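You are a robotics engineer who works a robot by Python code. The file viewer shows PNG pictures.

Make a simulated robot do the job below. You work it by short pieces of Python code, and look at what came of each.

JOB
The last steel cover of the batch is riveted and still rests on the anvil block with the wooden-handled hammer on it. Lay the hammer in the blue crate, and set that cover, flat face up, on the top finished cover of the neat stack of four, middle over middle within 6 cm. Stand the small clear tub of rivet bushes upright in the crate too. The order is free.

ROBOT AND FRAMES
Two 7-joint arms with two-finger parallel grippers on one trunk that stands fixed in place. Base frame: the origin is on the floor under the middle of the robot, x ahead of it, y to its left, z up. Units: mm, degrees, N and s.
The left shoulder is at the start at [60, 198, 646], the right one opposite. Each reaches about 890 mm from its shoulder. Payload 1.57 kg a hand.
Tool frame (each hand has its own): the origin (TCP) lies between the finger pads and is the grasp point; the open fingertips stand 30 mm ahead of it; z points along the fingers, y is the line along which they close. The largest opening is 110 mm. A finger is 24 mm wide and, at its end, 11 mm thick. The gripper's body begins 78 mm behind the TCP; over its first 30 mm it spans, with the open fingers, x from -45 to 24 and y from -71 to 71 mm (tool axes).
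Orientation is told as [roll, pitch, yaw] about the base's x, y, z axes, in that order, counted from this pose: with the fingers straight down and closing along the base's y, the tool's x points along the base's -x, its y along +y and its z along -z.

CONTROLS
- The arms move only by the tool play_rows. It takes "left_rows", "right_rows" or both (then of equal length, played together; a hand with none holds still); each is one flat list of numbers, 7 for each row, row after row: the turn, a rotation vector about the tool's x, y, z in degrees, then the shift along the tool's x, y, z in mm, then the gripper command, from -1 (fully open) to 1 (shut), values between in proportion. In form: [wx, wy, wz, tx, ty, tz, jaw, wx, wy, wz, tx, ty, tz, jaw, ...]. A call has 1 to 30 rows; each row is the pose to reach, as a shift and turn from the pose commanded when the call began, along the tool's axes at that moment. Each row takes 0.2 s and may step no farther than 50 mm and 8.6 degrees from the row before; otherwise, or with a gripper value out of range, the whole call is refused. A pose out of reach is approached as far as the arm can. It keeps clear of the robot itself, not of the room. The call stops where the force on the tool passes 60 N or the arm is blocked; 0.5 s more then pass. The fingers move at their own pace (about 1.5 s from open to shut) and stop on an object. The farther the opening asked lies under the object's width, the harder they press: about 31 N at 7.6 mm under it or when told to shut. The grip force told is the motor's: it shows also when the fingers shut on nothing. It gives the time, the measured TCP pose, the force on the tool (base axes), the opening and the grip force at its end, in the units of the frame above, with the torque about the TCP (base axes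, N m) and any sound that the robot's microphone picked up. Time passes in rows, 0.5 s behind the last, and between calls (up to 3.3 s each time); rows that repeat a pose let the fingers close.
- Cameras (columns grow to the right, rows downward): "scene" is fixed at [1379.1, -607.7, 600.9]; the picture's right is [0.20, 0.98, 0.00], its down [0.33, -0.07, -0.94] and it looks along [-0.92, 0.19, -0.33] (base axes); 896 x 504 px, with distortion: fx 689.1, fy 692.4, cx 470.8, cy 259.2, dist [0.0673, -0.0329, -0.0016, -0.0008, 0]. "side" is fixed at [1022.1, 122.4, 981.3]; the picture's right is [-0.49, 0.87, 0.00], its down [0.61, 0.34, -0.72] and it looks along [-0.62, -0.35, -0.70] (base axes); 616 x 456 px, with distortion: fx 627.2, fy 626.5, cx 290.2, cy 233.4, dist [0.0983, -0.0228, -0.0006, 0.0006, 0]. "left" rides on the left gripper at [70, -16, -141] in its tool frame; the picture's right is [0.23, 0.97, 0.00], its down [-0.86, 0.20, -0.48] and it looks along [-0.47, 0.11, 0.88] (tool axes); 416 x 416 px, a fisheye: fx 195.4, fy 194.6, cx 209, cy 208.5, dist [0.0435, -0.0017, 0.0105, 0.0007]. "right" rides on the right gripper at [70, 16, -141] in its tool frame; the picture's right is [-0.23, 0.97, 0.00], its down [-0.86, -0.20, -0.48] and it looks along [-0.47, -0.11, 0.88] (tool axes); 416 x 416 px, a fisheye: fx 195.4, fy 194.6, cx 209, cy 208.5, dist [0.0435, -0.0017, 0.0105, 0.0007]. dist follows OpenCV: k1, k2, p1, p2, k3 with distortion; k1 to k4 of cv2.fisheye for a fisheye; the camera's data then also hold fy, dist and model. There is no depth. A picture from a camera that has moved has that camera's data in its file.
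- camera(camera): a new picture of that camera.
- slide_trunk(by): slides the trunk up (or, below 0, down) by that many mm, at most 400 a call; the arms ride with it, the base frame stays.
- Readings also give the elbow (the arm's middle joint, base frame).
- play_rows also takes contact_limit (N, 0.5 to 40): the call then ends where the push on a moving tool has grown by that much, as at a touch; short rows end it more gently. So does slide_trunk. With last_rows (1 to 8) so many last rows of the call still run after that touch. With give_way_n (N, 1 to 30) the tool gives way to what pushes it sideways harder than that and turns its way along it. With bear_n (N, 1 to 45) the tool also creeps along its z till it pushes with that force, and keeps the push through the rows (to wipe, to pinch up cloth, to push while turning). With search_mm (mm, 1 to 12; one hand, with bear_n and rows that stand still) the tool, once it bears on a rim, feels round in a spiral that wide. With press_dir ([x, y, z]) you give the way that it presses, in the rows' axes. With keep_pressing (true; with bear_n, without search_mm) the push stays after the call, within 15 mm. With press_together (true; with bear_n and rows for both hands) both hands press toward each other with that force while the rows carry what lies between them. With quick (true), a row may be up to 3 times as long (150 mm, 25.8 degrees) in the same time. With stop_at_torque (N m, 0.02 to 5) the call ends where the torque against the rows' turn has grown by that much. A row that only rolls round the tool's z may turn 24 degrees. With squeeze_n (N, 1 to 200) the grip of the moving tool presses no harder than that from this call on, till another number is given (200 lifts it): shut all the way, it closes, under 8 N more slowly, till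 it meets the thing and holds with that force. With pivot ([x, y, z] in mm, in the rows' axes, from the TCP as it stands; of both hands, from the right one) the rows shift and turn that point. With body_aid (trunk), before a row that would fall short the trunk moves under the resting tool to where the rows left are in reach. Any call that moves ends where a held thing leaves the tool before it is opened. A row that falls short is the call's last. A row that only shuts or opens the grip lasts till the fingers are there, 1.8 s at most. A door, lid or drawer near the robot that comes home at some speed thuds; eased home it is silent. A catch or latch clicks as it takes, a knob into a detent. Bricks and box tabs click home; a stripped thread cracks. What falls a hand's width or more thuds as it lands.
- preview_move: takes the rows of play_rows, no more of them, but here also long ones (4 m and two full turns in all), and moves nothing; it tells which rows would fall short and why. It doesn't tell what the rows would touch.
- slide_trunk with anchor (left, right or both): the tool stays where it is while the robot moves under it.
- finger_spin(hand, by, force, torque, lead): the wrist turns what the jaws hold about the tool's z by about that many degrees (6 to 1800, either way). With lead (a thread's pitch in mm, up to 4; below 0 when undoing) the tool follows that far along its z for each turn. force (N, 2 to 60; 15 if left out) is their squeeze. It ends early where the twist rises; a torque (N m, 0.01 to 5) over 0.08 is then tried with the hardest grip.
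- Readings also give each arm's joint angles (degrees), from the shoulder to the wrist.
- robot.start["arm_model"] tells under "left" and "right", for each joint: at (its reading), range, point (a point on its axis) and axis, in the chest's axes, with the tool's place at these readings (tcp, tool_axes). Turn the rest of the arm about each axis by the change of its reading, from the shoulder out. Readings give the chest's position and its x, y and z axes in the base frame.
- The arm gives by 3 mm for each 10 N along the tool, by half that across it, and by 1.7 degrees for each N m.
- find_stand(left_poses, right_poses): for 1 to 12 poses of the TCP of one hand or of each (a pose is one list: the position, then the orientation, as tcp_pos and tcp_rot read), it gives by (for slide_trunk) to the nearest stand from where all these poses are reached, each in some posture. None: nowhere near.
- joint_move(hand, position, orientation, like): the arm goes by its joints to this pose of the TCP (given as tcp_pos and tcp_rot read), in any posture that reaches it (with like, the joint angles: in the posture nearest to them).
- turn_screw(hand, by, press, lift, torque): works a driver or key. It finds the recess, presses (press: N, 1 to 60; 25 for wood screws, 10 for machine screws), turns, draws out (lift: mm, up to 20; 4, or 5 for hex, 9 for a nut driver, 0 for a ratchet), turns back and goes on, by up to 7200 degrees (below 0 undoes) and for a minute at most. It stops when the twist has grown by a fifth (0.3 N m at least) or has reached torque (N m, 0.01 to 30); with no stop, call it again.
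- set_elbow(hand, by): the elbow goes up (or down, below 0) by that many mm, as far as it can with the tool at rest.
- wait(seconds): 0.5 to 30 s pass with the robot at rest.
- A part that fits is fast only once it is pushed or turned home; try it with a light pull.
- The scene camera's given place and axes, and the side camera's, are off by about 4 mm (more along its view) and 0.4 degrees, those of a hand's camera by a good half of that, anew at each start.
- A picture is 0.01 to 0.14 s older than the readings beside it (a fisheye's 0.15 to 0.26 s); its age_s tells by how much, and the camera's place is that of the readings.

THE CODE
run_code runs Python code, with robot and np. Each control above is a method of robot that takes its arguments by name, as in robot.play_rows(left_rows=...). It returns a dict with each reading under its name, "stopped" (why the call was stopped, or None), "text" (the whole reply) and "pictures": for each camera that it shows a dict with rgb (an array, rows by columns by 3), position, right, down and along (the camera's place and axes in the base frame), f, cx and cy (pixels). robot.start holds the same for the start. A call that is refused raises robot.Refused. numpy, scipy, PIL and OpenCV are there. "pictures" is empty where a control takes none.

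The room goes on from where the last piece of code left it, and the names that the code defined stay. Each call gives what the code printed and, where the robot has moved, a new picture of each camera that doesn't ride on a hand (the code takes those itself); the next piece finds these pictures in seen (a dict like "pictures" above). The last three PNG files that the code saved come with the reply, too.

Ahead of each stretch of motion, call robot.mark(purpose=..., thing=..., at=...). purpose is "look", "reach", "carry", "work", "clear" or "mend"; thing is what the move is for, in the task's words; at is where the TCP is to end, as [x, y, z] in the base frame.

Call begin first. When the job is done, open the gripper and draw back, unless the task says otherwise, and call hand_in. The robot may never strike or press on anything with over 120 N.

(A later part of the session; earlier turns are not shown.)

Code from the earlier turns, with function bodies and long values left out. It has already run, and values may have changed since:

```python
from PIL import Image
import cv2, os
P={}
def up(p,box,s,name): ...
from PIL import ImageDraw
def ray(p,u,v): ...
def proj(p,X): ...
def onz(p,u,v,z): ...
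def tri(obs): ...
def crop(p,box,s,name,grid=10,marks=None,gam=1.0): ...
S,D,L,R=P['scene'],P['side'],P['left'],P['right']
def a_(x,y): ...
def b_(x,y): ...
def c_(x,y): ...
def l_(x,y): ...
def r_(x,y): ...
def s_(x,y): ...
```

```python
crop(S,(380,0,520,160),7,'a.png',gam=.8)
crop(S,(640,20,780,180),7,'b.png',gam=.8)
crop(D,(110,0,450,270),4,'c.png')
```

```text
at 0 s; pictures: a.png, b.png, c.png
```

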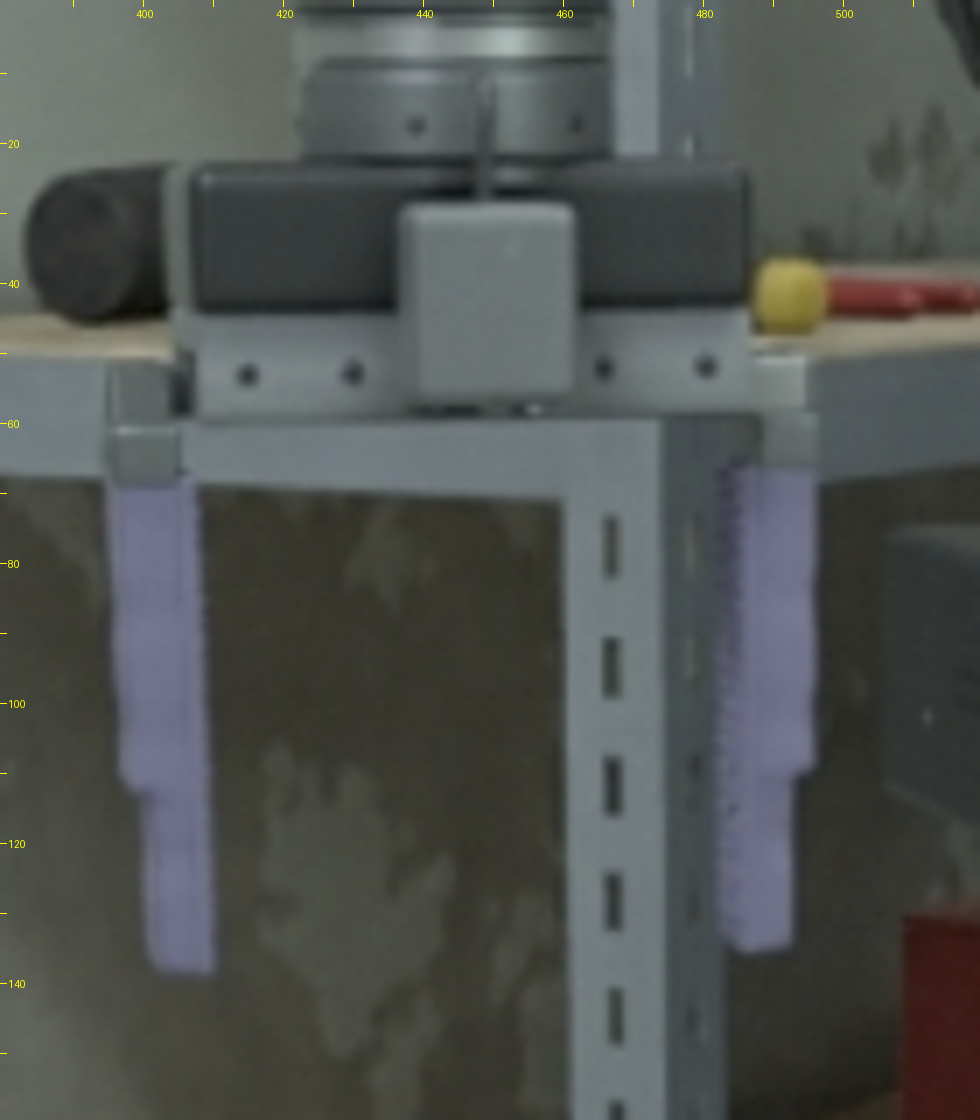

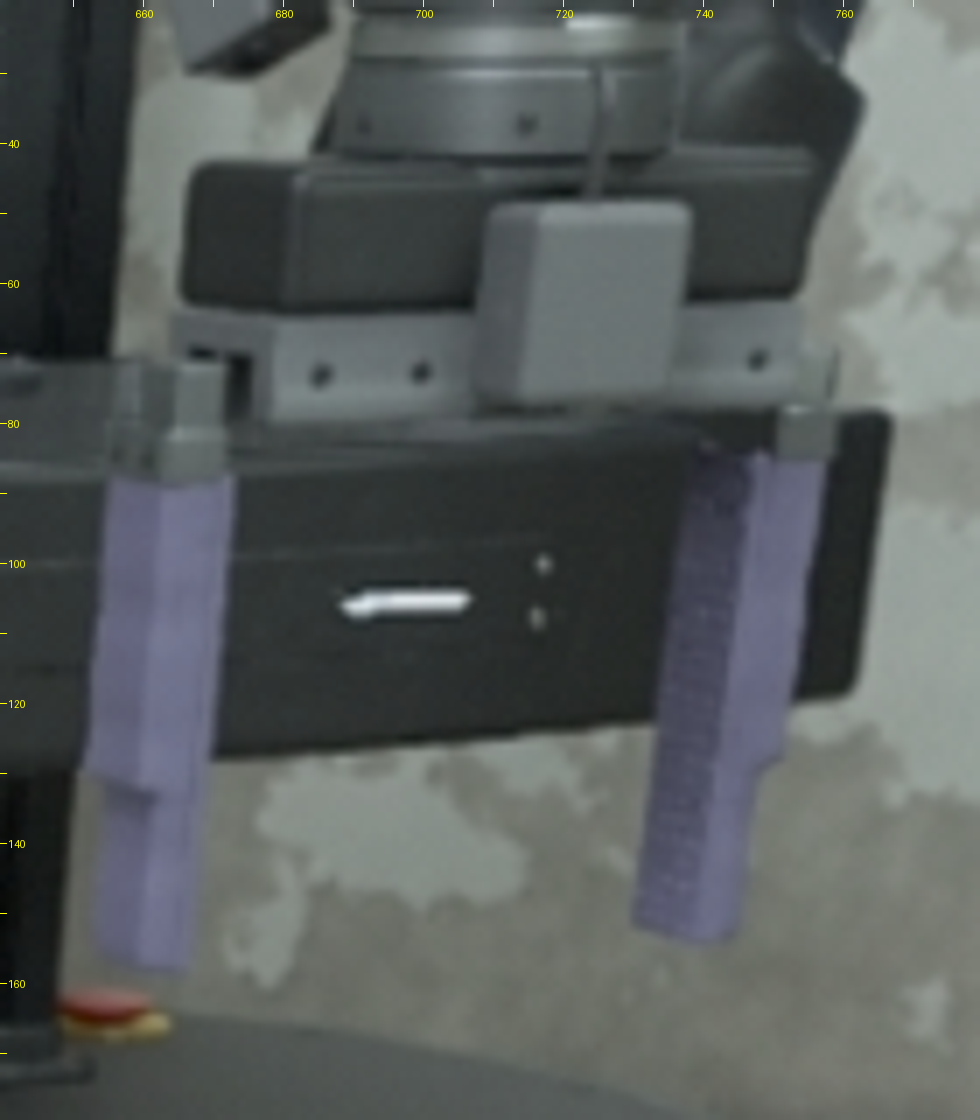

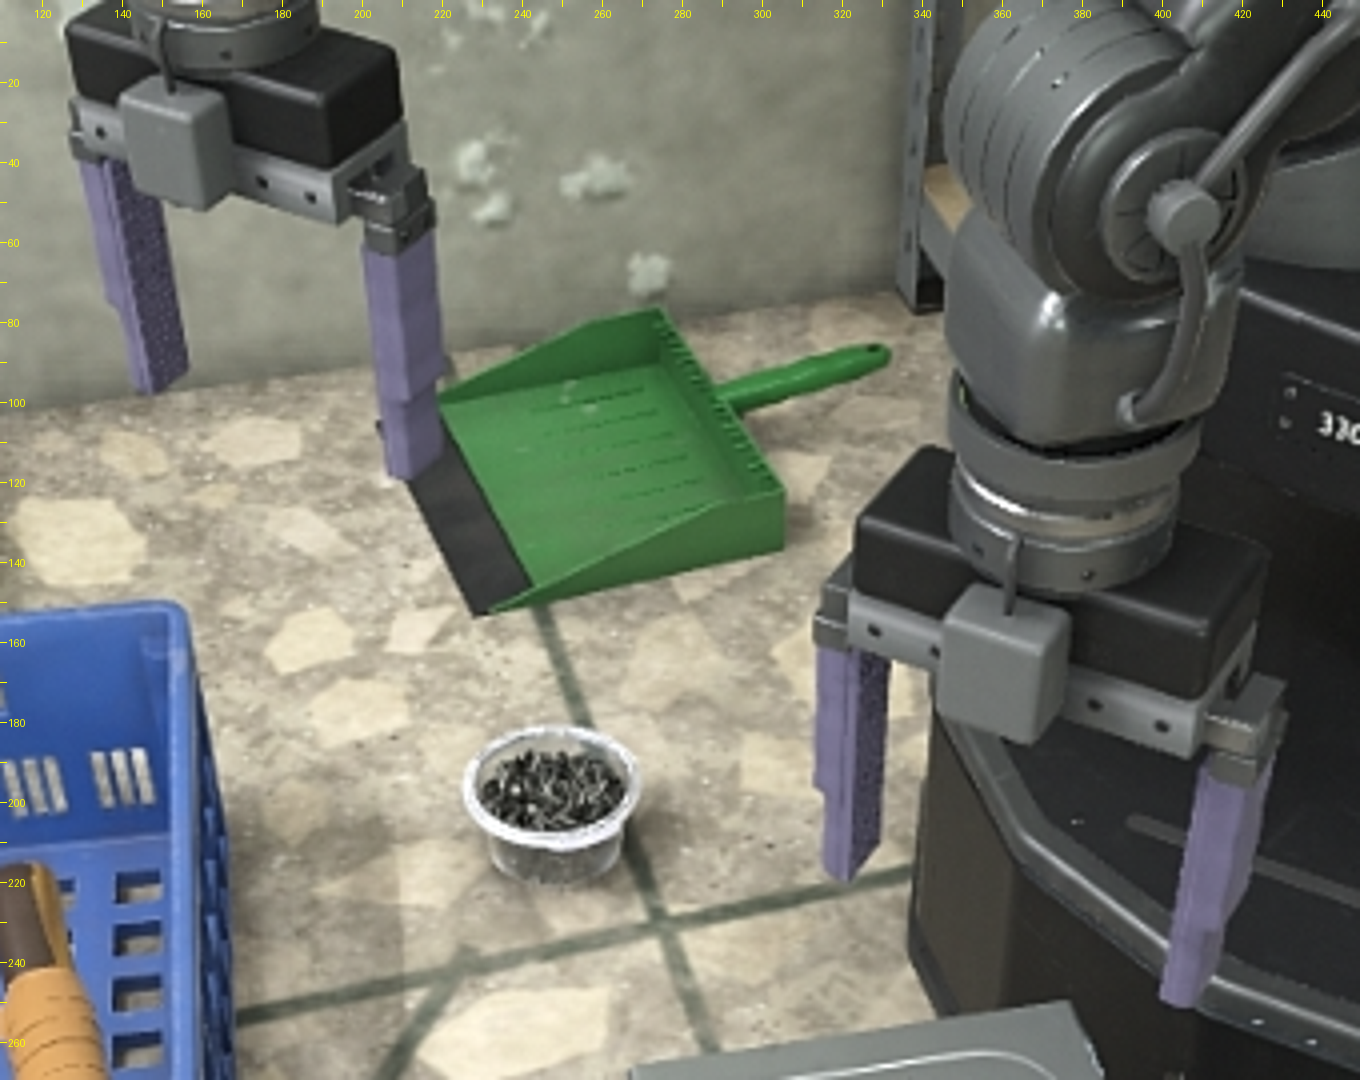

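```python
from scipy.optimize import least_squares
from scipy.spatial.transform import Rotation as Rot
def mk(c,x0,y0,s): return lambda x,y:(c,x0+x/s-.5,y0+y/s-.5)
Sa=mk('scene',340,280,4);Sb=mk('scene',560,230,5);Dc=mk('side',30,200,5)
Dt=mk('side',200,160,10);Sc=mk('scene',130,270,4);Rc=mk('right',50,20,5)
La=mk('left',0,0,5);Rb=mk('right',240,80,7);Ds=mk('side',240,230,5)
Sr=mk('scene',380,0,7);Sl=mk('scene',640,20,7);Df=mk('side',110,0,4)
F={
'cA':[Sa(316,461),Dc(86,564),La(202,968)],
'cB':[Sa(891,662),Dc(82,1075)],
'cC':[Sa(1250,267),Dc(1036,842)],
'cD':[Sa(762,144),Dc(925,392),La(474,659),Rb(146,678)],
'cBb':[Sa(888,849),Dc(134,1178)],
'chole':[Sa(930,259),Dc(818,636),La(523,883)],
'cr1':[Sa(994,247),Dc(880,662),La(566,892)],
'cs1':[Sa(1089,587),Dc(602,1047)],
'cs2':[Sa(934,773),Dc(224,1144)],
'sA':[Sb(98,229),Ds(137,186),La(617,617),Rb(445,577)],
'sB':[Sb(366,70),Ds(686,100),La(1074,346),Rb(804,140)],
'sC':[Sb(1211,241),Ds(985,794),Rb(1126,667)],
'sD':[Sb(1026,445),Ds(316,918),La(983,1162),Rb(828,1003)],
'shole':[Sb(386,178),Ds(454,254),La(900,598),Rb(721,464)],
'sr1':[Sb(359,150),Ds(491,205),La(917,533),Rb(727,391)],
'sr2':[Sb(458,197),Ds(452,318),La(920,675),Rb(752,536)],
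'fx':[Dt(760,715),Rc(770,220),La(615,103)],
'fchip':[Ds(1104,963),La(1377,677),Rb(1104,171)],
'fpan':[Df(474,617),Rc(299,77)],
}
KN=[ # known pts
([379.1,-496.8,437.1],[Sr(215,975),Df(158,394)]),
([379.1,-376,437.1],[Sr(793,948),Df(412,481)]),
([465.3,-141.9,407.3],[Sl(188,971),Df(850,882)]),
([465.3,-20.7,407.3],[Sl(735,939),Df(1193,1008)]),
]
cams=['scene','side','left','right']
def adj(p,d):
    q=dict(p); Rm=Rot.from_rotvec(np.radians(d[3:])).as_matrix()
    q['position']=p['position']+d[:3]
    for k in ['right','down','along']: q[k]=Rm@p[k]
    return q
names=list(F)
X0=np.array([tri([(P[c],u,v) for c,u,v in F[n]])[0] for n in names])
def res(x,verbose=False):
    C={c:adj(P[c],x[6*i:6*i+6]) for i,c in enumerate(cams)}
    X=x[24:].reshape(-1,3); r=[]
    for i,c in enumerate(cams):
        s=1 if i<2 else .55
        r+=list(x[6*i:6*i+3]/(4*s))+list(x[6*i+3:6*i+6]/(.35*s))
    for n,Xi in zip(names,X):
        for c,u,v in F[n]:
            e=proj(C[c],Xi)[0]-[u,v]; r+=list(e/.4)
            if verbose and np.hypot(*e)>.7: print(n,c,e.round(1))
        if n in('fx','fchip'): r.append(Xi[2]/.7)
    for Xi,ob in KN:
        for c,u,v in ob:
            e=proj(C[c],Xi)[0]-[u,v]; r+=list(e/.9)
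            if verbose: print('k',c,e.round(1))
    return np.array(r)
sol=least_squares(res,np.r_[np.zeros(24),X0.ravel()])
res(sol.x,True)
print(sol.x[:24].reshape(4,6).round(2))
DX={c:sol.x[6*i:6*i+6] for i,c in enumerate(cams)}
C={c:adj(P[c],DX[c]) for c in cams}
XX=dict(zip(names,sol.x[24:].reshape(-1,3)))
for n in names: print(n,XX[n].round(1))
def T(*ob): return tri([(C[c],u,v) for c,u,v in ob])
def Z(ob,z): return onz(C[ob[0]],ob[1],ob[2],z).round(1)
for a,b in ['AB','BC','CD','DA']:
    for k in 'cs':
        d=XX[k+b]-XX[k+a]; print(k,a,b,np.linalg.norm(d).round(1),np.degrees(np.arctan2(d[1],d[0])).round(1))
print('tub',T(Dt(481,365),Rc(597,194)))
print('butt',T(Sa(100,168),Dc(425,100),Rc(548,856),La(95,577)))
print('wrap end',T(Sa(290,198),Dc(455,240),Rc(705,937),La(175,688)))
print('eye',T(Sa(843,308),Dc(546,679)))
print('face',T(Sa(729,374),Dc(352,700)))
print('peen',T(Sa(868,208),Dc(690,578),La(463,914)))
```

```text
cA scene [0.5 0.8]
cA side [ 0.1 -1.3]
sA right [-1.4  0.8]
sB side [-1.6  1.4]
sB left [-1.5  0.3]
sB right [ 3.  -2.9]
sC scene [-0.8  0.7]
sC side [-2.1  1.2]
sC right [ 5.9 -1.7]
sD left [-1.7 -0.6]
sD right [2.7 0.2]
shole side [-0.9  0.7]
shole right [ 1.4 -0.8]
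sr1 side [-1.   0.8]
sr1 right [ 1.3 -1.2]
sr2 side [-0.7  0.7]
sr2 right [ 1.8 -0.5]
fx side [-2.4 -0.3]
fx right [ 2.3 -2.3]
fchip side [ 7.3 -2.5]
fchip left [ 4.7 -0.5]
fchip right [-20.9  10.5]
k scene [ 3.1 -2.9]
k side [ 4.1 -1.6]
k scene [ 1.3 -2.2]
k side [3.3 0.1]
k scene [-0.6 -3.2]
k side [0.6 0.4]
k scene [-0.2 -2.9]
k side [-2.7  2.1]
[[ 15.79  15.95 -13.93  -0.6    1.14   1.36]
 [ 25.78  -6.57   6.87   1.59   1.3    0.27]
 [ -5.08  -6.06   8.44   1.24   0.69   0.75]
 [-22.74  36.28  -3.32  -3.89  -1.86  -1.54]]
cA [ 658.  -528.7  168.9]
cB [ 793.3 -391.9  170.6]
cC [ 595.1 -203.4  172.5]
cD [ 460.7 -338.3  172.8]
cBb [ 791.7 -390.7  111.8]
chole [ 565.  -306.9  171.4]
cr1 [ 564.2 -283.3  173.1]
cs1 [ 694.4 -296.5  120.7]
cs2 [ 773.3 -371.9  119.9]
sA [ 427.3 -251.   219.4]
sB [ 301.4 -110.6  222.8]
sC [504.2  71.8 216.1]
sD [634.5 -69.  217.6]
shole [ 402.4 -147.   219.9]
sr1 [ 378.2 -146.   221.6]
sr2 [ 428.2 -134.3  221. ]
fx [ 147.4 -402.9   -0.5]
fchip [381.5 129.    4. ]
fpan [ -47.7 -657.9   -7.3]
c A B 192.4 45.3
s A B 188.6 131.9
c B C 273.5 136.4
s B C 272.9 42.0
c C D 190.5 -134.9
s C D 191.8 -47.2
c D A 274.1 -44.0
s D A 275.8 -138.7
tub (array([ 116.9, -492.5,   41. ]), [1.6, 1.6])
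butt (array([ 438.1, -584.8,  174.6]), [2.0, 4.5, 5.6, 3.3])
wrap end (array([ 494.3, -519.2,  181.8]), [1.7, 3.2, 6.7, 4.7])
eye (array([ 632.9, -358.1,  191.1]), [0.1, 0.1])
face (array([ 668.1, -403.8,  190.5]), [0.4, 0.4])
peen (array([ 579.4, -334.7,  196.4]), [3.0, 7.5, 7.2])
at 0 s; pictures: none, as the robot has not moved
```

```python
F['fchip']=F['fchip'][:2]
X0=np.array([tri([(P[c],u,v) for c,u,v in F[n]])[0] for n in names])
sol=least_squares(res,np.r_[np.zeros(24),X0.ravel()])
res(sol.x,True)
print(sol.x[:24].reshape(4,6).round(2))
DX={c:sol.x[6*i:6*i+6] for i,c in enumerate(cams)}
C={c:adj(P[c],DX[c]) for c in cams}
XX=dict(zip(names,sol.x[24:].reshape(-1,3)))
for n in names: print(n,XX[n].round(1))
for a,b in ['AB','BC','CD','DA']:
    for k in 'cs':
        d=XX[k+b]-XX[k+a]; print(k,a,b,np.linalg.norm(d).round(1),np.degrees(np.arctan2(d[1],d[0])).round(1))
print('tub',T(Dt(481,365),Rc(597,194)))
print('butt',T(Sa(100,168),Dc(425,100),Rc(548,856),La(95,577)))
print('wrap end',T(Sa(290,198),Dc(455,240),Rc(705,937),La(175,688)))
print('eye',T(Sa(843,308),Dc(546,679)))
print('face',T(Sa(729,374),Dc(352,700)))
print('peen',T(Sa(868,208),Dc(690,578),La(463,914)))
```

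```text
k scene [ 0.8 -0.7]
k side [0.  0.1]
k scene [ 0.1 -0.2]
k side [-0.   0.2]
k scene [ 0. -0.]
k side [ 0.2 -0.5]
k scene [0.1 0.2]
k side [-0.8 -0.1]
[[-6.55 -0.79  0.73 -0.41  0.29  0.13]
 [ 0.51  3.09  0.59 -0.02 -0.12  0.08]
 [ 0.71 -1.53  2.68 -0.04 -0.04 -0.06]
 [ 1.7   2.08 -0.14  0.08  0.01 -0.  ]]
cA [ 657.3 -530.3  182.1]
cB [ 789.6 -397.4  183. ]
cC [ 598.8 -207.6  182.9]
cD [ 466.5 -339.   182.4]
cBb [ 790.2 -396.7  126.2]
chole [ 568.4 -309.5  181.9]
cr1 [ 567.8 -286.2  183.5]
cs1 [ 695.7 -301.8  133.5]
cs2 [ 772.  -377.7  133.6]
sA [ 434.6 -252.2  227.2]
sB [ 312.6 -111.4  228.7]
sC [514.8  65.8 227.3]
sD [637.7 -74.3 227.6]
shole [ 411.5 -148.7  227.6]
sr1 [ 387.8 -147.4  228.9]
sr2 [ 436.8 -136.5  229.2]
fx [ 155.8 -406.1   -0. ]
fchip [403.6 104.1   0. ]
fpan [ -27.9 -654.4    3.2]
c A B 187.5 45.1
s A B 186.3 130.9
c B C 269.2 135.2
s B C 268.9 41.2
c C D 186.5 -135.2
s C D 186.3 -48.7
c D A 270.1 -45.1
s D A 270.0 -138.8
tub (array([ 127.4, -493.8,   45.5]), [0.9, 0.9])
butt (array([ 442.9, -579.6,  186.8]), [2.0, 2.6, 3.1, 1.6])
wrap end (array([ 497.2, -516.6,  193.1]), [2.1, 1.7, 4.8, 3.7])
eye (array([ 632.6, -361.1,  201.4]), [0.3, 0.3])
face (array([ 666.4, -407.1,  201.5]), [0.1, 0.1])
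peen (array([ 581.7, -336.7,  206.8]), [2.4, 7.0, 7.2])
at 0 s; pictures: none, as the robot has not moved
```

```python
Dfull=mk('side',0,0,2)
print('crate near-far corner(top)',T(Sc(725,52),Rc(252,462),Df(172,608)))
print('crate corner by cover',T(Dc(632,436),Rc(893,915),La(340,757)))
print('crate far corner',T(Sc(66,285),Rc(73,895),Dfull(22,328)))
print('crate front corner',T(Sc(752,668),La(102,985)))
print('floor holes',T(Sc(733,443),Dc(573,108),Rc(362,608)), T(Sc(640,489),Dc(351,131)),T(Sc(795,475),Dc(571,173),Rc(415,644)))
for z in (160,165,170):
    print(z,Z(Sc(752,668),z),Z(La(102,985),z),Z(Dc(632,436),z),Z(Rc(893,915),z))
print('anvil',Z(Dc(521,1217),0),Z(Dc(795,1135),0),Z(Sa(563,847),0),Z(Sa(1037,828),0))
print('stack3',T(Sb(103,434),Ds(91,346)),T(Sb(1076,624),Ds(402,1056)),Z(Rb(640,155),171))
print('stack2',T(Sb(968,833),Ds(308,1118)),Z(Sb(1158,588),114),Z(Ds(921,1010),114),Z(Rb(608,140),114))
print('stack1',Z(Ds(104,548),57),Z(Sb(1017,996),57),Z(Rb(492,155),57),Z(Rb(283,490),57))
for z in (44,47):
    print('tub rim',[Z(Dt(*q),z) for q in [(258,368),(704,358),(490,212),(440,516),(505,528)]])
    print('tub rim',[Z(Rc(*q),z) for q in [(501,200),(692,175),(603,104),(590,286),(693,235)]])
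print('tub base',[Z(Dt(*q),0) for q in [(332,520),(652,510),(490,617)]])
crop(C['side'],(320,100,616,370),4,'a.png',gam=.6)
crop(C['scene'],(470,60,790,330),4,'b.png',gam=.6)
crop(C['right'],(200,0,416,120),6,'c.png',gam=.6)
```

```text
crate near-far corner(top) (array([ 225.4, -663.1,  171.5]), [1.1, 0.8, 0.7])
crate corner by cover (array([ 523.9, -424.4,  168.8]), [2.8, 2.4, 1.7])
crate far corner (array([ 400.8, -886.8,  169. ]), [1.1, 0.9, 1.9])
crate front corner (array([ 697.9, -646.4,  167.9]), [1.2, 1.2])
floor holes (array([ 305. , -674.9,   32.3]), [8.0, 18.2, 23.9]) (array([ 378.1, -704.1,   54.4]), [4.8, 4.8]) (array([ 336.8, -650. ,   31.2]), [7.9, 17.8, 23.8])
160 [ 684.  -647.9  160. ] [ 703.8 -655.   160. ] [ 517.  -427.8  160. ] [ 528.5 -426.9  160. ]
165 [ 691.8 -647.5  165. ] [ 700.  -648.4  165. ] [ 520.1 -424.5  165. ] [ 525.9 -426.8  165. ]
170 [ 699.6 -647.   170. ] [ 696.2 -641.8  170. ] [ 523.2 -421.1  170. ] [ 523.3 -426.8  170. ]
anvil [ 705.5 -353.     0. ] [ 638.4 -291.5    0. ] [ 612.4 -446.8    0. ] [ 635.5 -287.6    0. ]
stack3 (array([ 460.3, -257.2,  170.1]), [0.9, 0.9]) (array([634. , -49.2, 171.7]), [0.3, 0.3]) [ 316.7 -137.3  171. ]
stack2 (array([637.5, -75.9, 114.6]), [0.5, 0.5]) [517.8  64.5 114. ] [517.1  65.  114. ] [ 312.6 -113.7  114. ]
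stack1 [ 460.6 -256.2   57. ] [632.4 -49.7  57. ] [ 316.7 -134.6   57. ] [ 444.4 -245.2   57. ]
tub rim [array([ 152.5, -539.1,   44. ]), array([  99.4, -452.4,   44. ]), array([  79.2, -522.9,   44. ]), array([ 174.5, -475.9,   44. ]), array([ 170.7, -461.2,   44. ])]
tub rim [array([ 112.3, -544.6,   44. ]), array([ 130.5, -441.9,   44. ]), array([  76.5, -477.9,   44. ]), array([ 176. , -509.8,   44. ]), array([ 163.9, -449.3,   44. ])]
tub rim [array([ 155.3, -536.9,   47. ]), array([ 102.4, -450.6,   47. ]), array([  82.2, -520.8,   47. ]), array([ 177.2, -474. ,   47. ]), array([ 173.4, -459.4,   47. ])]
tub rim [array([ 113.3, -544. ,   47. ]), array([ 131.4, -441.8,   47. ]), array([  77.6, -477.6,   47. ]), array([ 176.6, -509.3,   47. ]), array([ 164.6, -449.2,   47. ])]
tub base [array([ 148.2, -525.2,    0. ]), array([ 108.6, -462.3,    0. ]), array([ 158.1, -475.6,    0. ])]
at 0 s; pictures: a.png, b.png, c.png
```

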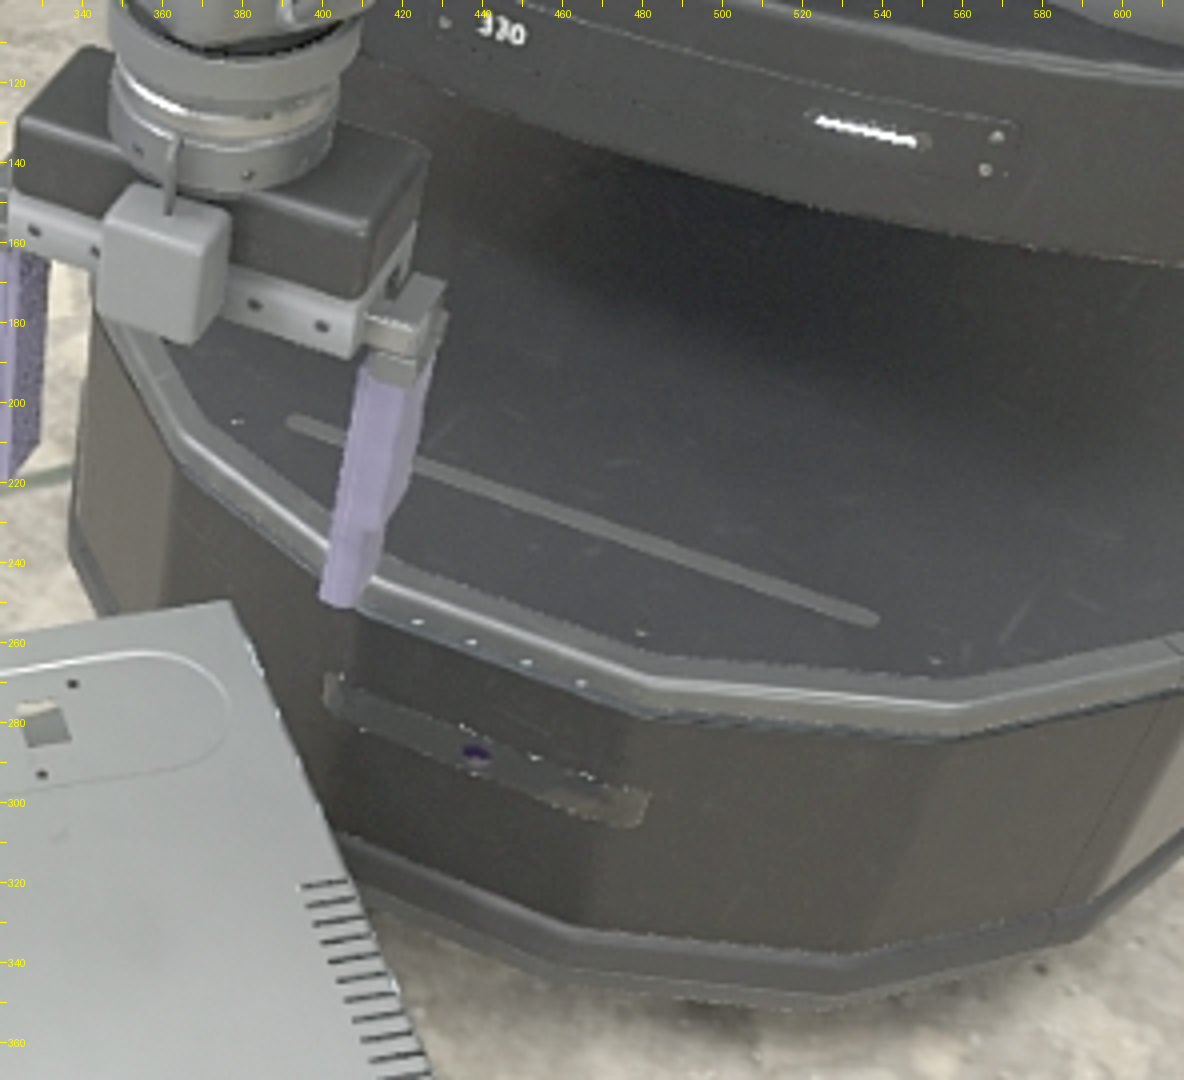

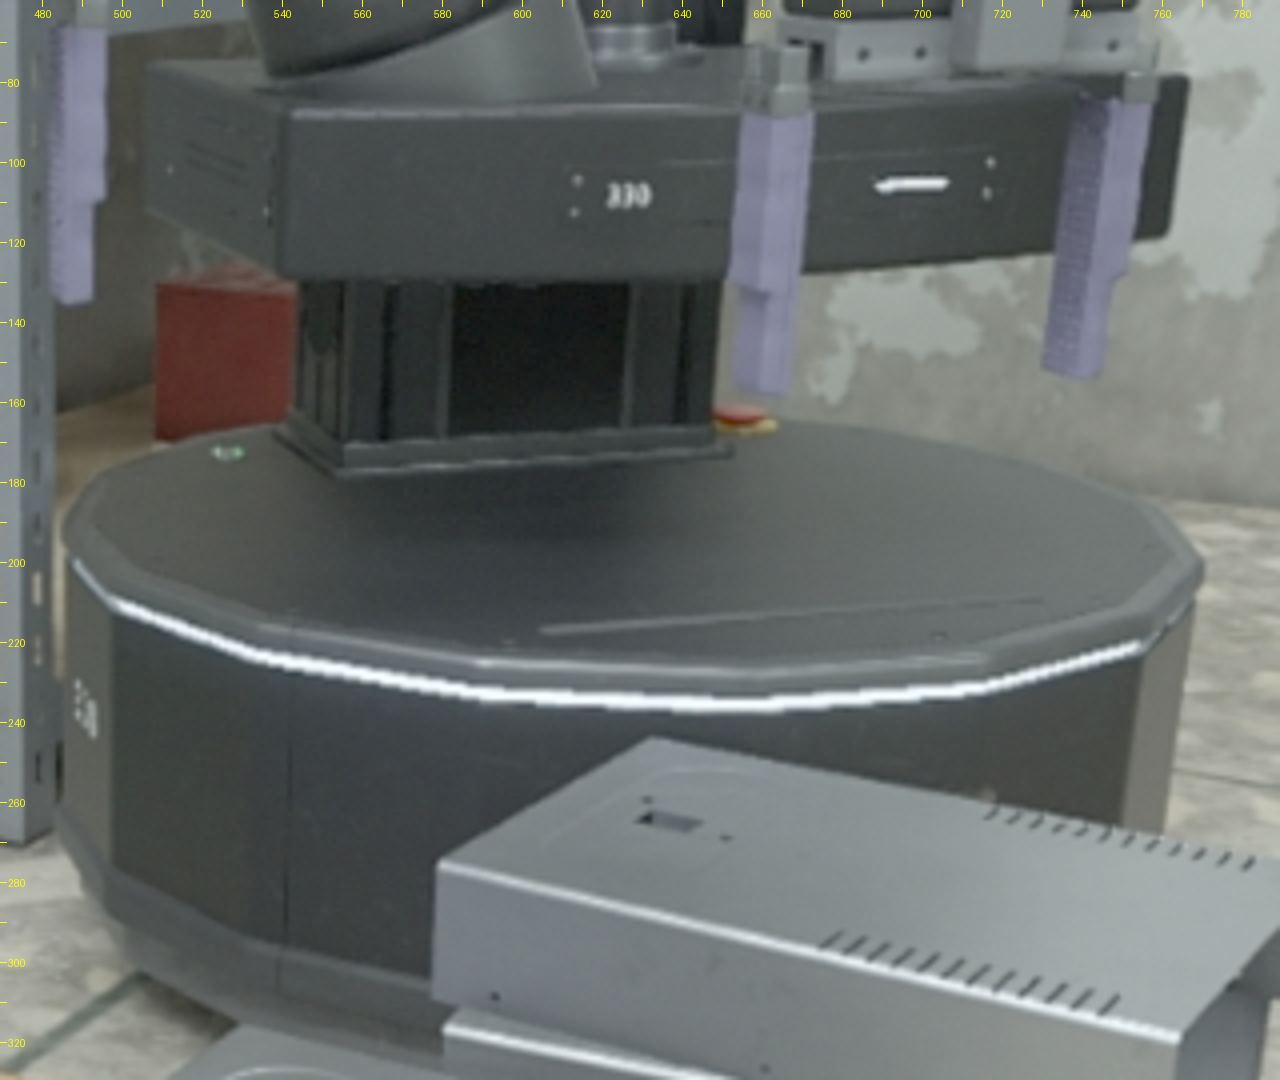

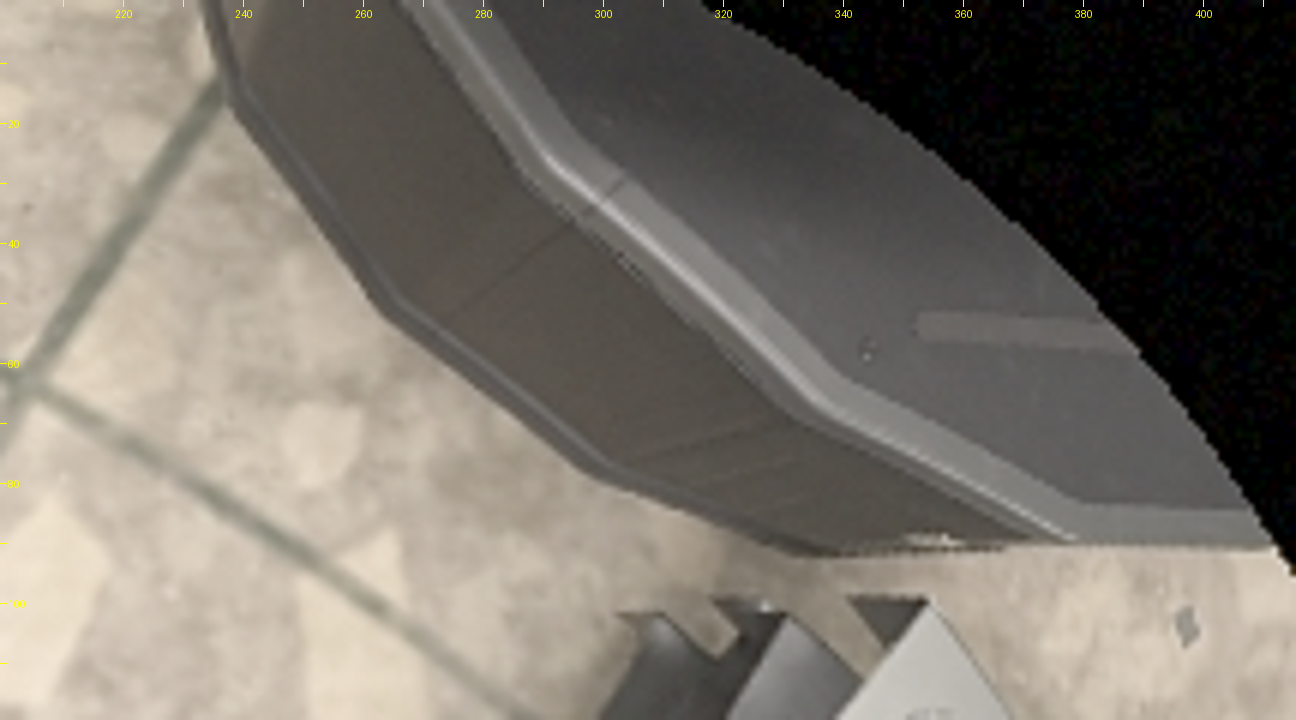

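```python
Db=mk('side',320,100,4);Sbase=mk('scene',470,60,4);Rbase=mk('right',200,0,6)
print(T(Db(291,422),Sbase(542,630),Rbase(918,325)),T(Db(874,619),Sbase(1040,597)))
print(T(Db(185,440),Rbase(825,405),Sbase(478,665)))
print(T(Sbase(291,628),Rbase(604,203)))
for q in [(545,162),(825,405),(1070,535),(420,0)]:
    X=Z(Rbase(*q),255);print(X,np.hypot(*X[:2]))
for q in [(228,105),(385,315),(590,475),(810,557)]:
    X=Z(Rbase(*q),50);print(X,np.hypot(*X[:2]))
print('chest',T(Db(500,28),Sbase(628,194)),T(Db(862,132),Sbase(912,183)))
print('crate holes',T(Sc(733,443),Rc(362,608)),T(Sc(640,489),Rc(328,668)),T(Sc(795,475),Rc(415,644)))
print(T(Sc(733,443),Dc(573,108)),T(Sc(733,443),Dc(462,119)),T(Sc(640,489),Dc(351,131)))
for q in [(362,608),(733,866),(272,779),(614,1008)]: print(Z(Rc(*q),12))
for q in [(573,108),(351,131),(238,142),(126,155)]: print(Z(Dc(*q),12))
for q in [(733,443),(640,489),(795,475)]: print(Z(Sc(*q),12))

R0=np.diag([-1.,1,-1])
def rpy2R(r): return Rot.from_euler('xyz',r,degrees=True).as_matrix()@R0
def R2rpy(Rm): return Rot.from_matrix(Rm@R0.T).as_euler('xyz',degrees=True)
AM=robot.start['arm_model']
def fk(h,q,chest=(1.4,-.1,644.7)):
    m=AM[h];Rm=np.eye(3);t=np.zeros(3);pts=[];ax=[]
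    for i in range(7):
        p=np.array(m['point'][i]);a=np.array(m['axis'][i]);a=a/np.linalg.norm(a)
        pts.append(Rm@p+t);ax.append(Rm@a)
        Ri=Rot.from_rotvec(a*np.radians(q[i]-m['at'][i])).as_matrix()
        t=Rm@(p-Ri@p)+t;Rm=Rm@Ri
    c=np.array(chest)
    return Rm@np.array(m['tcp'])+t+c,Rm@np.array(m['tool_axes']).T,np.array(pts)+c,np.array(ax)
print(fk('right',robot.start['right_joint angles'])[:3])
def horiz(yaw,side=1,tilt=0):
    a=np.radians(yaw);t=np.radians(tilt)
    z=np.array([np.cos(a)*np.cos(t),np.sin(a)*np.cos(t),-np.sin(t)])
    x=side*np.array([np.sin(a),-np.cos(a),0.]) # side=1: camera to the right of z
    return np.stack([x,np.cross(z,x),z],1)
for side in (1,-1):
  for yaw in (10,0,-10,-20):
    pose=[505,-322,182]+list(R2rpy(horiz(yaw,side)))
    try: print(side,yaw,robot.find_stand(right_poses=[[float(v) for v in pose]])['text'])
    except Exception as e: print(e)
```

```text
(array([ 220.2, -125.8,  251.6]), [0.9, 0.9, 0.3]) (array([219.4, 121.6, 251.9]), [0.6, 0.6])
(array([ 245.8, -164.3,  245.1]), [1.6, 1.4, 2.4])
(array([ 181.3, -233.7,  249.9]), [1.0, 1.0])
[ 169.5 -251.2  255. ] 303.03743993110817
[ 247.4 -169.8  255. ] 300.064659698539
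[290.  -67.9 255. ] 297.8429284035463
[ 115.8 -276.9  255. ] 300.13871792889364
[  53.5 -290.4   50. ] 295.2869959886483
[ 163.3 -243.3   50. ] 293.02180806213045
[ 247.7 -158.9   50. ] 294.2864251031637
[294.5 -41.6  50. ] 297.4236204473344
chest (array([178.2, -80.7, 440.8]), [0.2, 0.2]) (array([181.2,  56.2, 440.6]), [0.4, 0.4])
crate holes (array([ 314.5, -681.4,   38.7]), [14.5, 14.5]) (array([ 342.4, -717.4,   38.2]), [14.6, 14.6]) (array([ 345.9, -656.6,   37.5]), [14.4, 14.4])
(array([ 286.5, -670.1,   15.7]), [0.4, 0.4]) (array([ 348.9, -669.1,   54.1]), [4.6, 4.6]) (array([ 378.1, -704.1,   54.4]), [4.8, 4.8])
[ 312.7 -710.1   12. ]
[ 544.5 -524.9   12. ]
[ 402.  -821.9   12. ]
[ 633.5 -638.5   12. ]
[ 284.  -672.7   12. ]
[ 344.1 -748.2   12. ]
[ 373.8 -786.2   12. ]
[ 403.9 -822.4   12. ]
[ 278.9 -670.7   12. ]
[ 309.9 -708.    12. ]
[ 312.5 -644.8   12. ]
(array([ 366.35623411, -441.1607554 ,  466.73926422]), array([[-1.00000060e+00,  1.32976703e-03,  1.02631125e-03],
       [ 1.33220831e-03,  1.00000011e+00, -5.46252152e-04],
       [-1.02733708e-03, -5.44486126e-04, -1.00000245e+00]]), array([[  60.7       , -142.9       ,  494.7       ],
       [  60.50003307, -197.60000684,  645.29999756],
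       [  69.73676149, -234.12849714,  729.68365856],
       [ 120.70315297, -336.7117037 ,  915.8196644 ],
       [ 210.71810955, -384.22183647,  866.37429174],
       [ 366.09289838, -440.99246684,  709.73990688],
       [ 366.12474437, -441.02567121,  639.73977914]]))
1 10 by: 0.0
1 0 by: 0.0
1 -10 by: 0.0
1 -20 by: 0.0
-1 10 by: 0.0
-1 0 by: 0.0
-1 -10 by: 0.0
-1 -20 by: 0.0
at 0 s; pictures: scene, side
```

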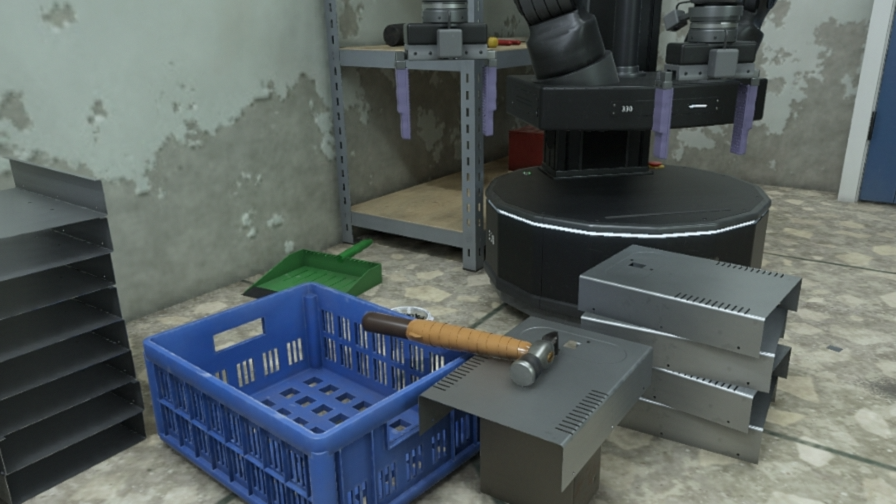

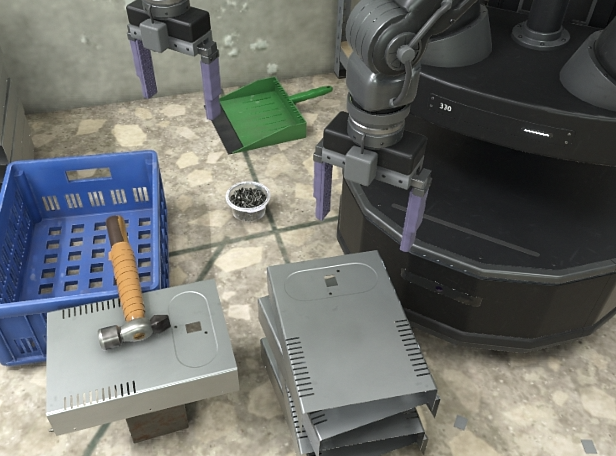

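```python
def ik(h,p,Rm,q0,chest=(1.4,-.1,644.7),w=0.002):
    rg=np.array(AM[h]['range'])
    def f(q):
        t,Rq,_,_=fk(h,q,chest)
        return np.r_[(t-p),np.degrees(Rot.from_matrix(Rq@Rm.T).as_rotvec())*3,w*(q-q0)]
    s=least_squares(f,np.clip(q0,rg[:,0]+.1,rg[:,1]-.1),bounds=(rg[:,0],rg[:,1]),max_nfev=60)
    return s.x,np.linalg.norm(s.fun[:6])
def down(yaw): return rpy2R([0,0,yaw])
q0=np.array(robot.start['right_joint angles'])
np.set_printoptions(suppress=True,linewidth=160)
rng=np.random.default_rng(0)
def lst(name,p,Rm,chz=644.7,n=6):
    print(name,p,chz)
    for i in range(n):
        qq=q0+(rng.normal(size=7)*35 if i else 0)
        q,e=ik('right',np.array(p,float),Rm,qq,(1.4,-.1,chz))
        print('  ',q.round(0),round(e,1),fk('right',q,(1.4,-.1,chz))[2][3].round(0))
lst('hammer',[596,-403,215],down(49),n=2)
for chz in (644.7,552):
    lst('hammer crate',[560,-620,48],down(39),chz,n=2)
    lst('tub',[127,-494,45],down(45),chz,n=2)
    lst('tub crate',[350,-680,60],down(39),chz,n=2)
    lst('cover',[505,-322,182],horiz(-10,1),chz)
    lst('cover place',[401,-203,286],horiz(66,1),chz)
```

```text
hammer [596, -403, 215] 644.7
   [ 28.  71.   4.  55. -30.  48. -57.] 0.0 [ 330. -350.  658.]
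   [ 35.  73.  19.  55. -47.  52. -50.] 0.0 [ 317. -373.  644.]
hammer crate [560, -620, 48] 644.7
   [ 46. 101.  -8.  13.  -8.  37. -78.] 64.7 [ 262. -368.  483.]
   [ 49. 101.  19.  13. -40.  39. -73.] 64.7 [ 262. -368.  483.]
tub [127, -494, 45] 644.7
   [ 63.  70. -19. 100. -52. -13. -59.] 0.0 [ 187. -479.  619.]
   [ 67.  69. -15. 100. -43. -10. -71.] 0.0 [ 169. -487.  622.]
tub crate [350, -680, 60] 644.7
   [ 62.  98.  -9.  13.  -1.  50. -98.] 7.4 [ 196. -424.  482.]
   [ 63.  98.   1.  13. -13.  50. -96.] 7.4 [ 196. -424.  482.]
cover [505, -322, 182] 644.7
   [  71.  100.   18.   88.  -62.  -81. -125.] 0.0 [ 170. -428.  469.]
   [-22. 118. -45.  98.  44. -81. -54.] 38.5 [311. -70. 514.]
   [ 76. 102.  22.  88. 113.  77.  53.] 0.0 [ 147. -430.  459.]
   [ 78. 103.  24.  88. 110.  74.  52.] 0.0 [ 134. -430.  454.]
   [  71.  100.   18.   88.  -62.  -81. -125.] 0.0 [ 170. -428.  469.]
   [-22. 118. -45.  98.  44. -81. -54.] 38.5 [311. -70. 514.]
cover place [401, -203, 286] 644.7
   [  54.   72.   -0.   95. -122.  -78.  -87.] 0.0 [ 238. -450.  616.]
   [ 116.  118.   74.  107.  -62.   66. -172.] 48.0 [ -26. -385.  414.]
   [  78.   78.   27.   95. -150.  -63.  -70.] 0.0 [ 138. -489.  573.]
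   [  76.   77.   24.   95. -147.  -64.  -72.] 0.0 [ 150. -487.  580.]
   [  58.   73.    4.   95. -125.  -76.  -85.] 0.0 [ 225. -459.  612.]
   [56. 72.  1. 95. 57. 77. 94.] 0.0 [ 233. -453.  615.]
hammer crate [560, -620, 48] 552
   [ 47.  93.  18.  13. -36.  53. -75.] 35.8 [ 278. -382.  430.]
   [ 45.  93.   3.  13. -20.  52. -77.] 35.8 [ 278. -382.  430.]
tub [127, -494, 45] 552
   [ 61.  53. -20. 116. -55. -11. -60.] 0.0 [ 177. -477.  621.]
   [ -61.  -63. -138.  116. -113.   35.  -38.] 0.0 [ -56. -485.  571.]
tub crate [350, -680, 60] 552
   [ 65.  71.   8.  49. -24.  44. -88.] 0.0 [ 191. -477.  520.]
   [ 63.  71.   3.  49. -18.  43. -91.] 0.0 [ 199. -473.  522.]
cover [505, -322, 182] 552
   [  74.   86.   23.  109.  -59.  -81. -134.] 0.0 [ 160. -469.  440.]
   [ 113.  115.   47.  109.  -88.  -39. -148.] 0.0 [ -20. -389.  323.]
   [ -37.  118.  -48.  114. -131.   81.  140.] 23.2 [286. -15. 443.]
   [  74.   86.   23.  109.  -59.  -81. -134.] 0.0 [ 160. -469.  440.]
   [  74.   86.   23.  109.  -59.  -81. -134.] 0.0 [ 160. -469.  440.]
   [  74.   86.   23.  109.  -59.  -81. -134.] 0.0 [ 160. -469.  440.]
cover place [401, -203, 286] 552
   [  56.   56.    4.  111. -122.  -76.  -84.] 0.0 [ 218. -458.  611.]
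   [  53.   56.    2.  111. -121.  -77.  -85.] 0.0 [ 226. -453.  613.]
   [  74.   60.   24.  111. -137.  -64.  -74.] 0.0 [ 153. -492.  581.]
   [ 67.  58.  17. 111.  49.  68. 102.] 0.0 [ 177. -482.  594.]
   [ 117.  118.   80.  114.  -55.   69. -172.] 18.3 [ -32. -386.  324.]
   [ 51.  56.  -1. 111.  61.  79.  94.] 0.0 [ 234. -447.  615.]
at 0 s; pictures: none, as the robot has not moved
```

```python
from scipy.spatial.transform import Slerp
cc=np.array([462,-655.2,0]);ca=np.radians(38.8);cu=np.array([np.cos(ca),np.sin(ca),0]);cv_=np.array([-np.sin(ca),np.cos(ca),0]);ez=np.array([0,0,1.])
def CR(u,v,z): return cc+u*cu+v*cv_+z*ez
def poly(pts,n=12):
    pts=np.array(pts,float);return np.concatenate([np.linspace(pts[i],pts[i+1],n) for i in range(len(pts)-1)])
def crect(a,b,z): return poly([CR(a,b,z),CR(-a,b,z),CR(-a,-b,z),CR(a,-b,z),CR(a,b,z)])
eye=np.array([632.6,-361.1,201.4]);butt=np.array([441,-581.5,188]);hd=(butt-eye)/np.linalg.norm(butt-eye)
hg=eye+54*hd;print(hg,np.degrees(np.arctan2(-hd[1],-hd[0])),np.linalg.norm(butt-eye))
M=[poly([eye,butt]),hg,crect(188,138,170),crect(183,133,14)]
crop(C['side'],(0,130,260,400),4,'a.png',marks=M)
crop(C['right'],(50,90,300,270),5,'b.png',marks=M)
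crop(C['left'],(0,60,140,230),6,'c.png',marks=M)
for nm,p,y in [('h',CR(80,42,48),66),('t',CR(-90,52,56),38.8)]:
    lst(nm,p,down(y),555,n=1)
    print(robot.find_stand(right_poses=[[float(v) for v in list(p)+[0,0,y]]])['text'])
lst('hammer',[597,-402,215],down(49),555,n=1)
```

```text
[ 597.20907906 -401.81064183  198.92485208] 48.99863733055569 292.34616467468834
h [ 498.02967712 -572.33950056   48.        ] 555
   [ 50.  83.  13.  36. -35.  51. -96.] 0.0 [ 267. -416.  481.]
by: None
t [ 359.27618497 -671.06876885   56.        ] 555
   [ 64.  72.   8.  49. -25.  44. -86.] 0.0 [ 197. -473.  519.]
by: None
hammer [597, -402, 215] 555
   [ 26.  59.   5.  65. -29.  52. -55.] 0.0 [ 316. -354.  637.]
at 0 s; pictures: scene, side, a.png, b.png, c.png
```

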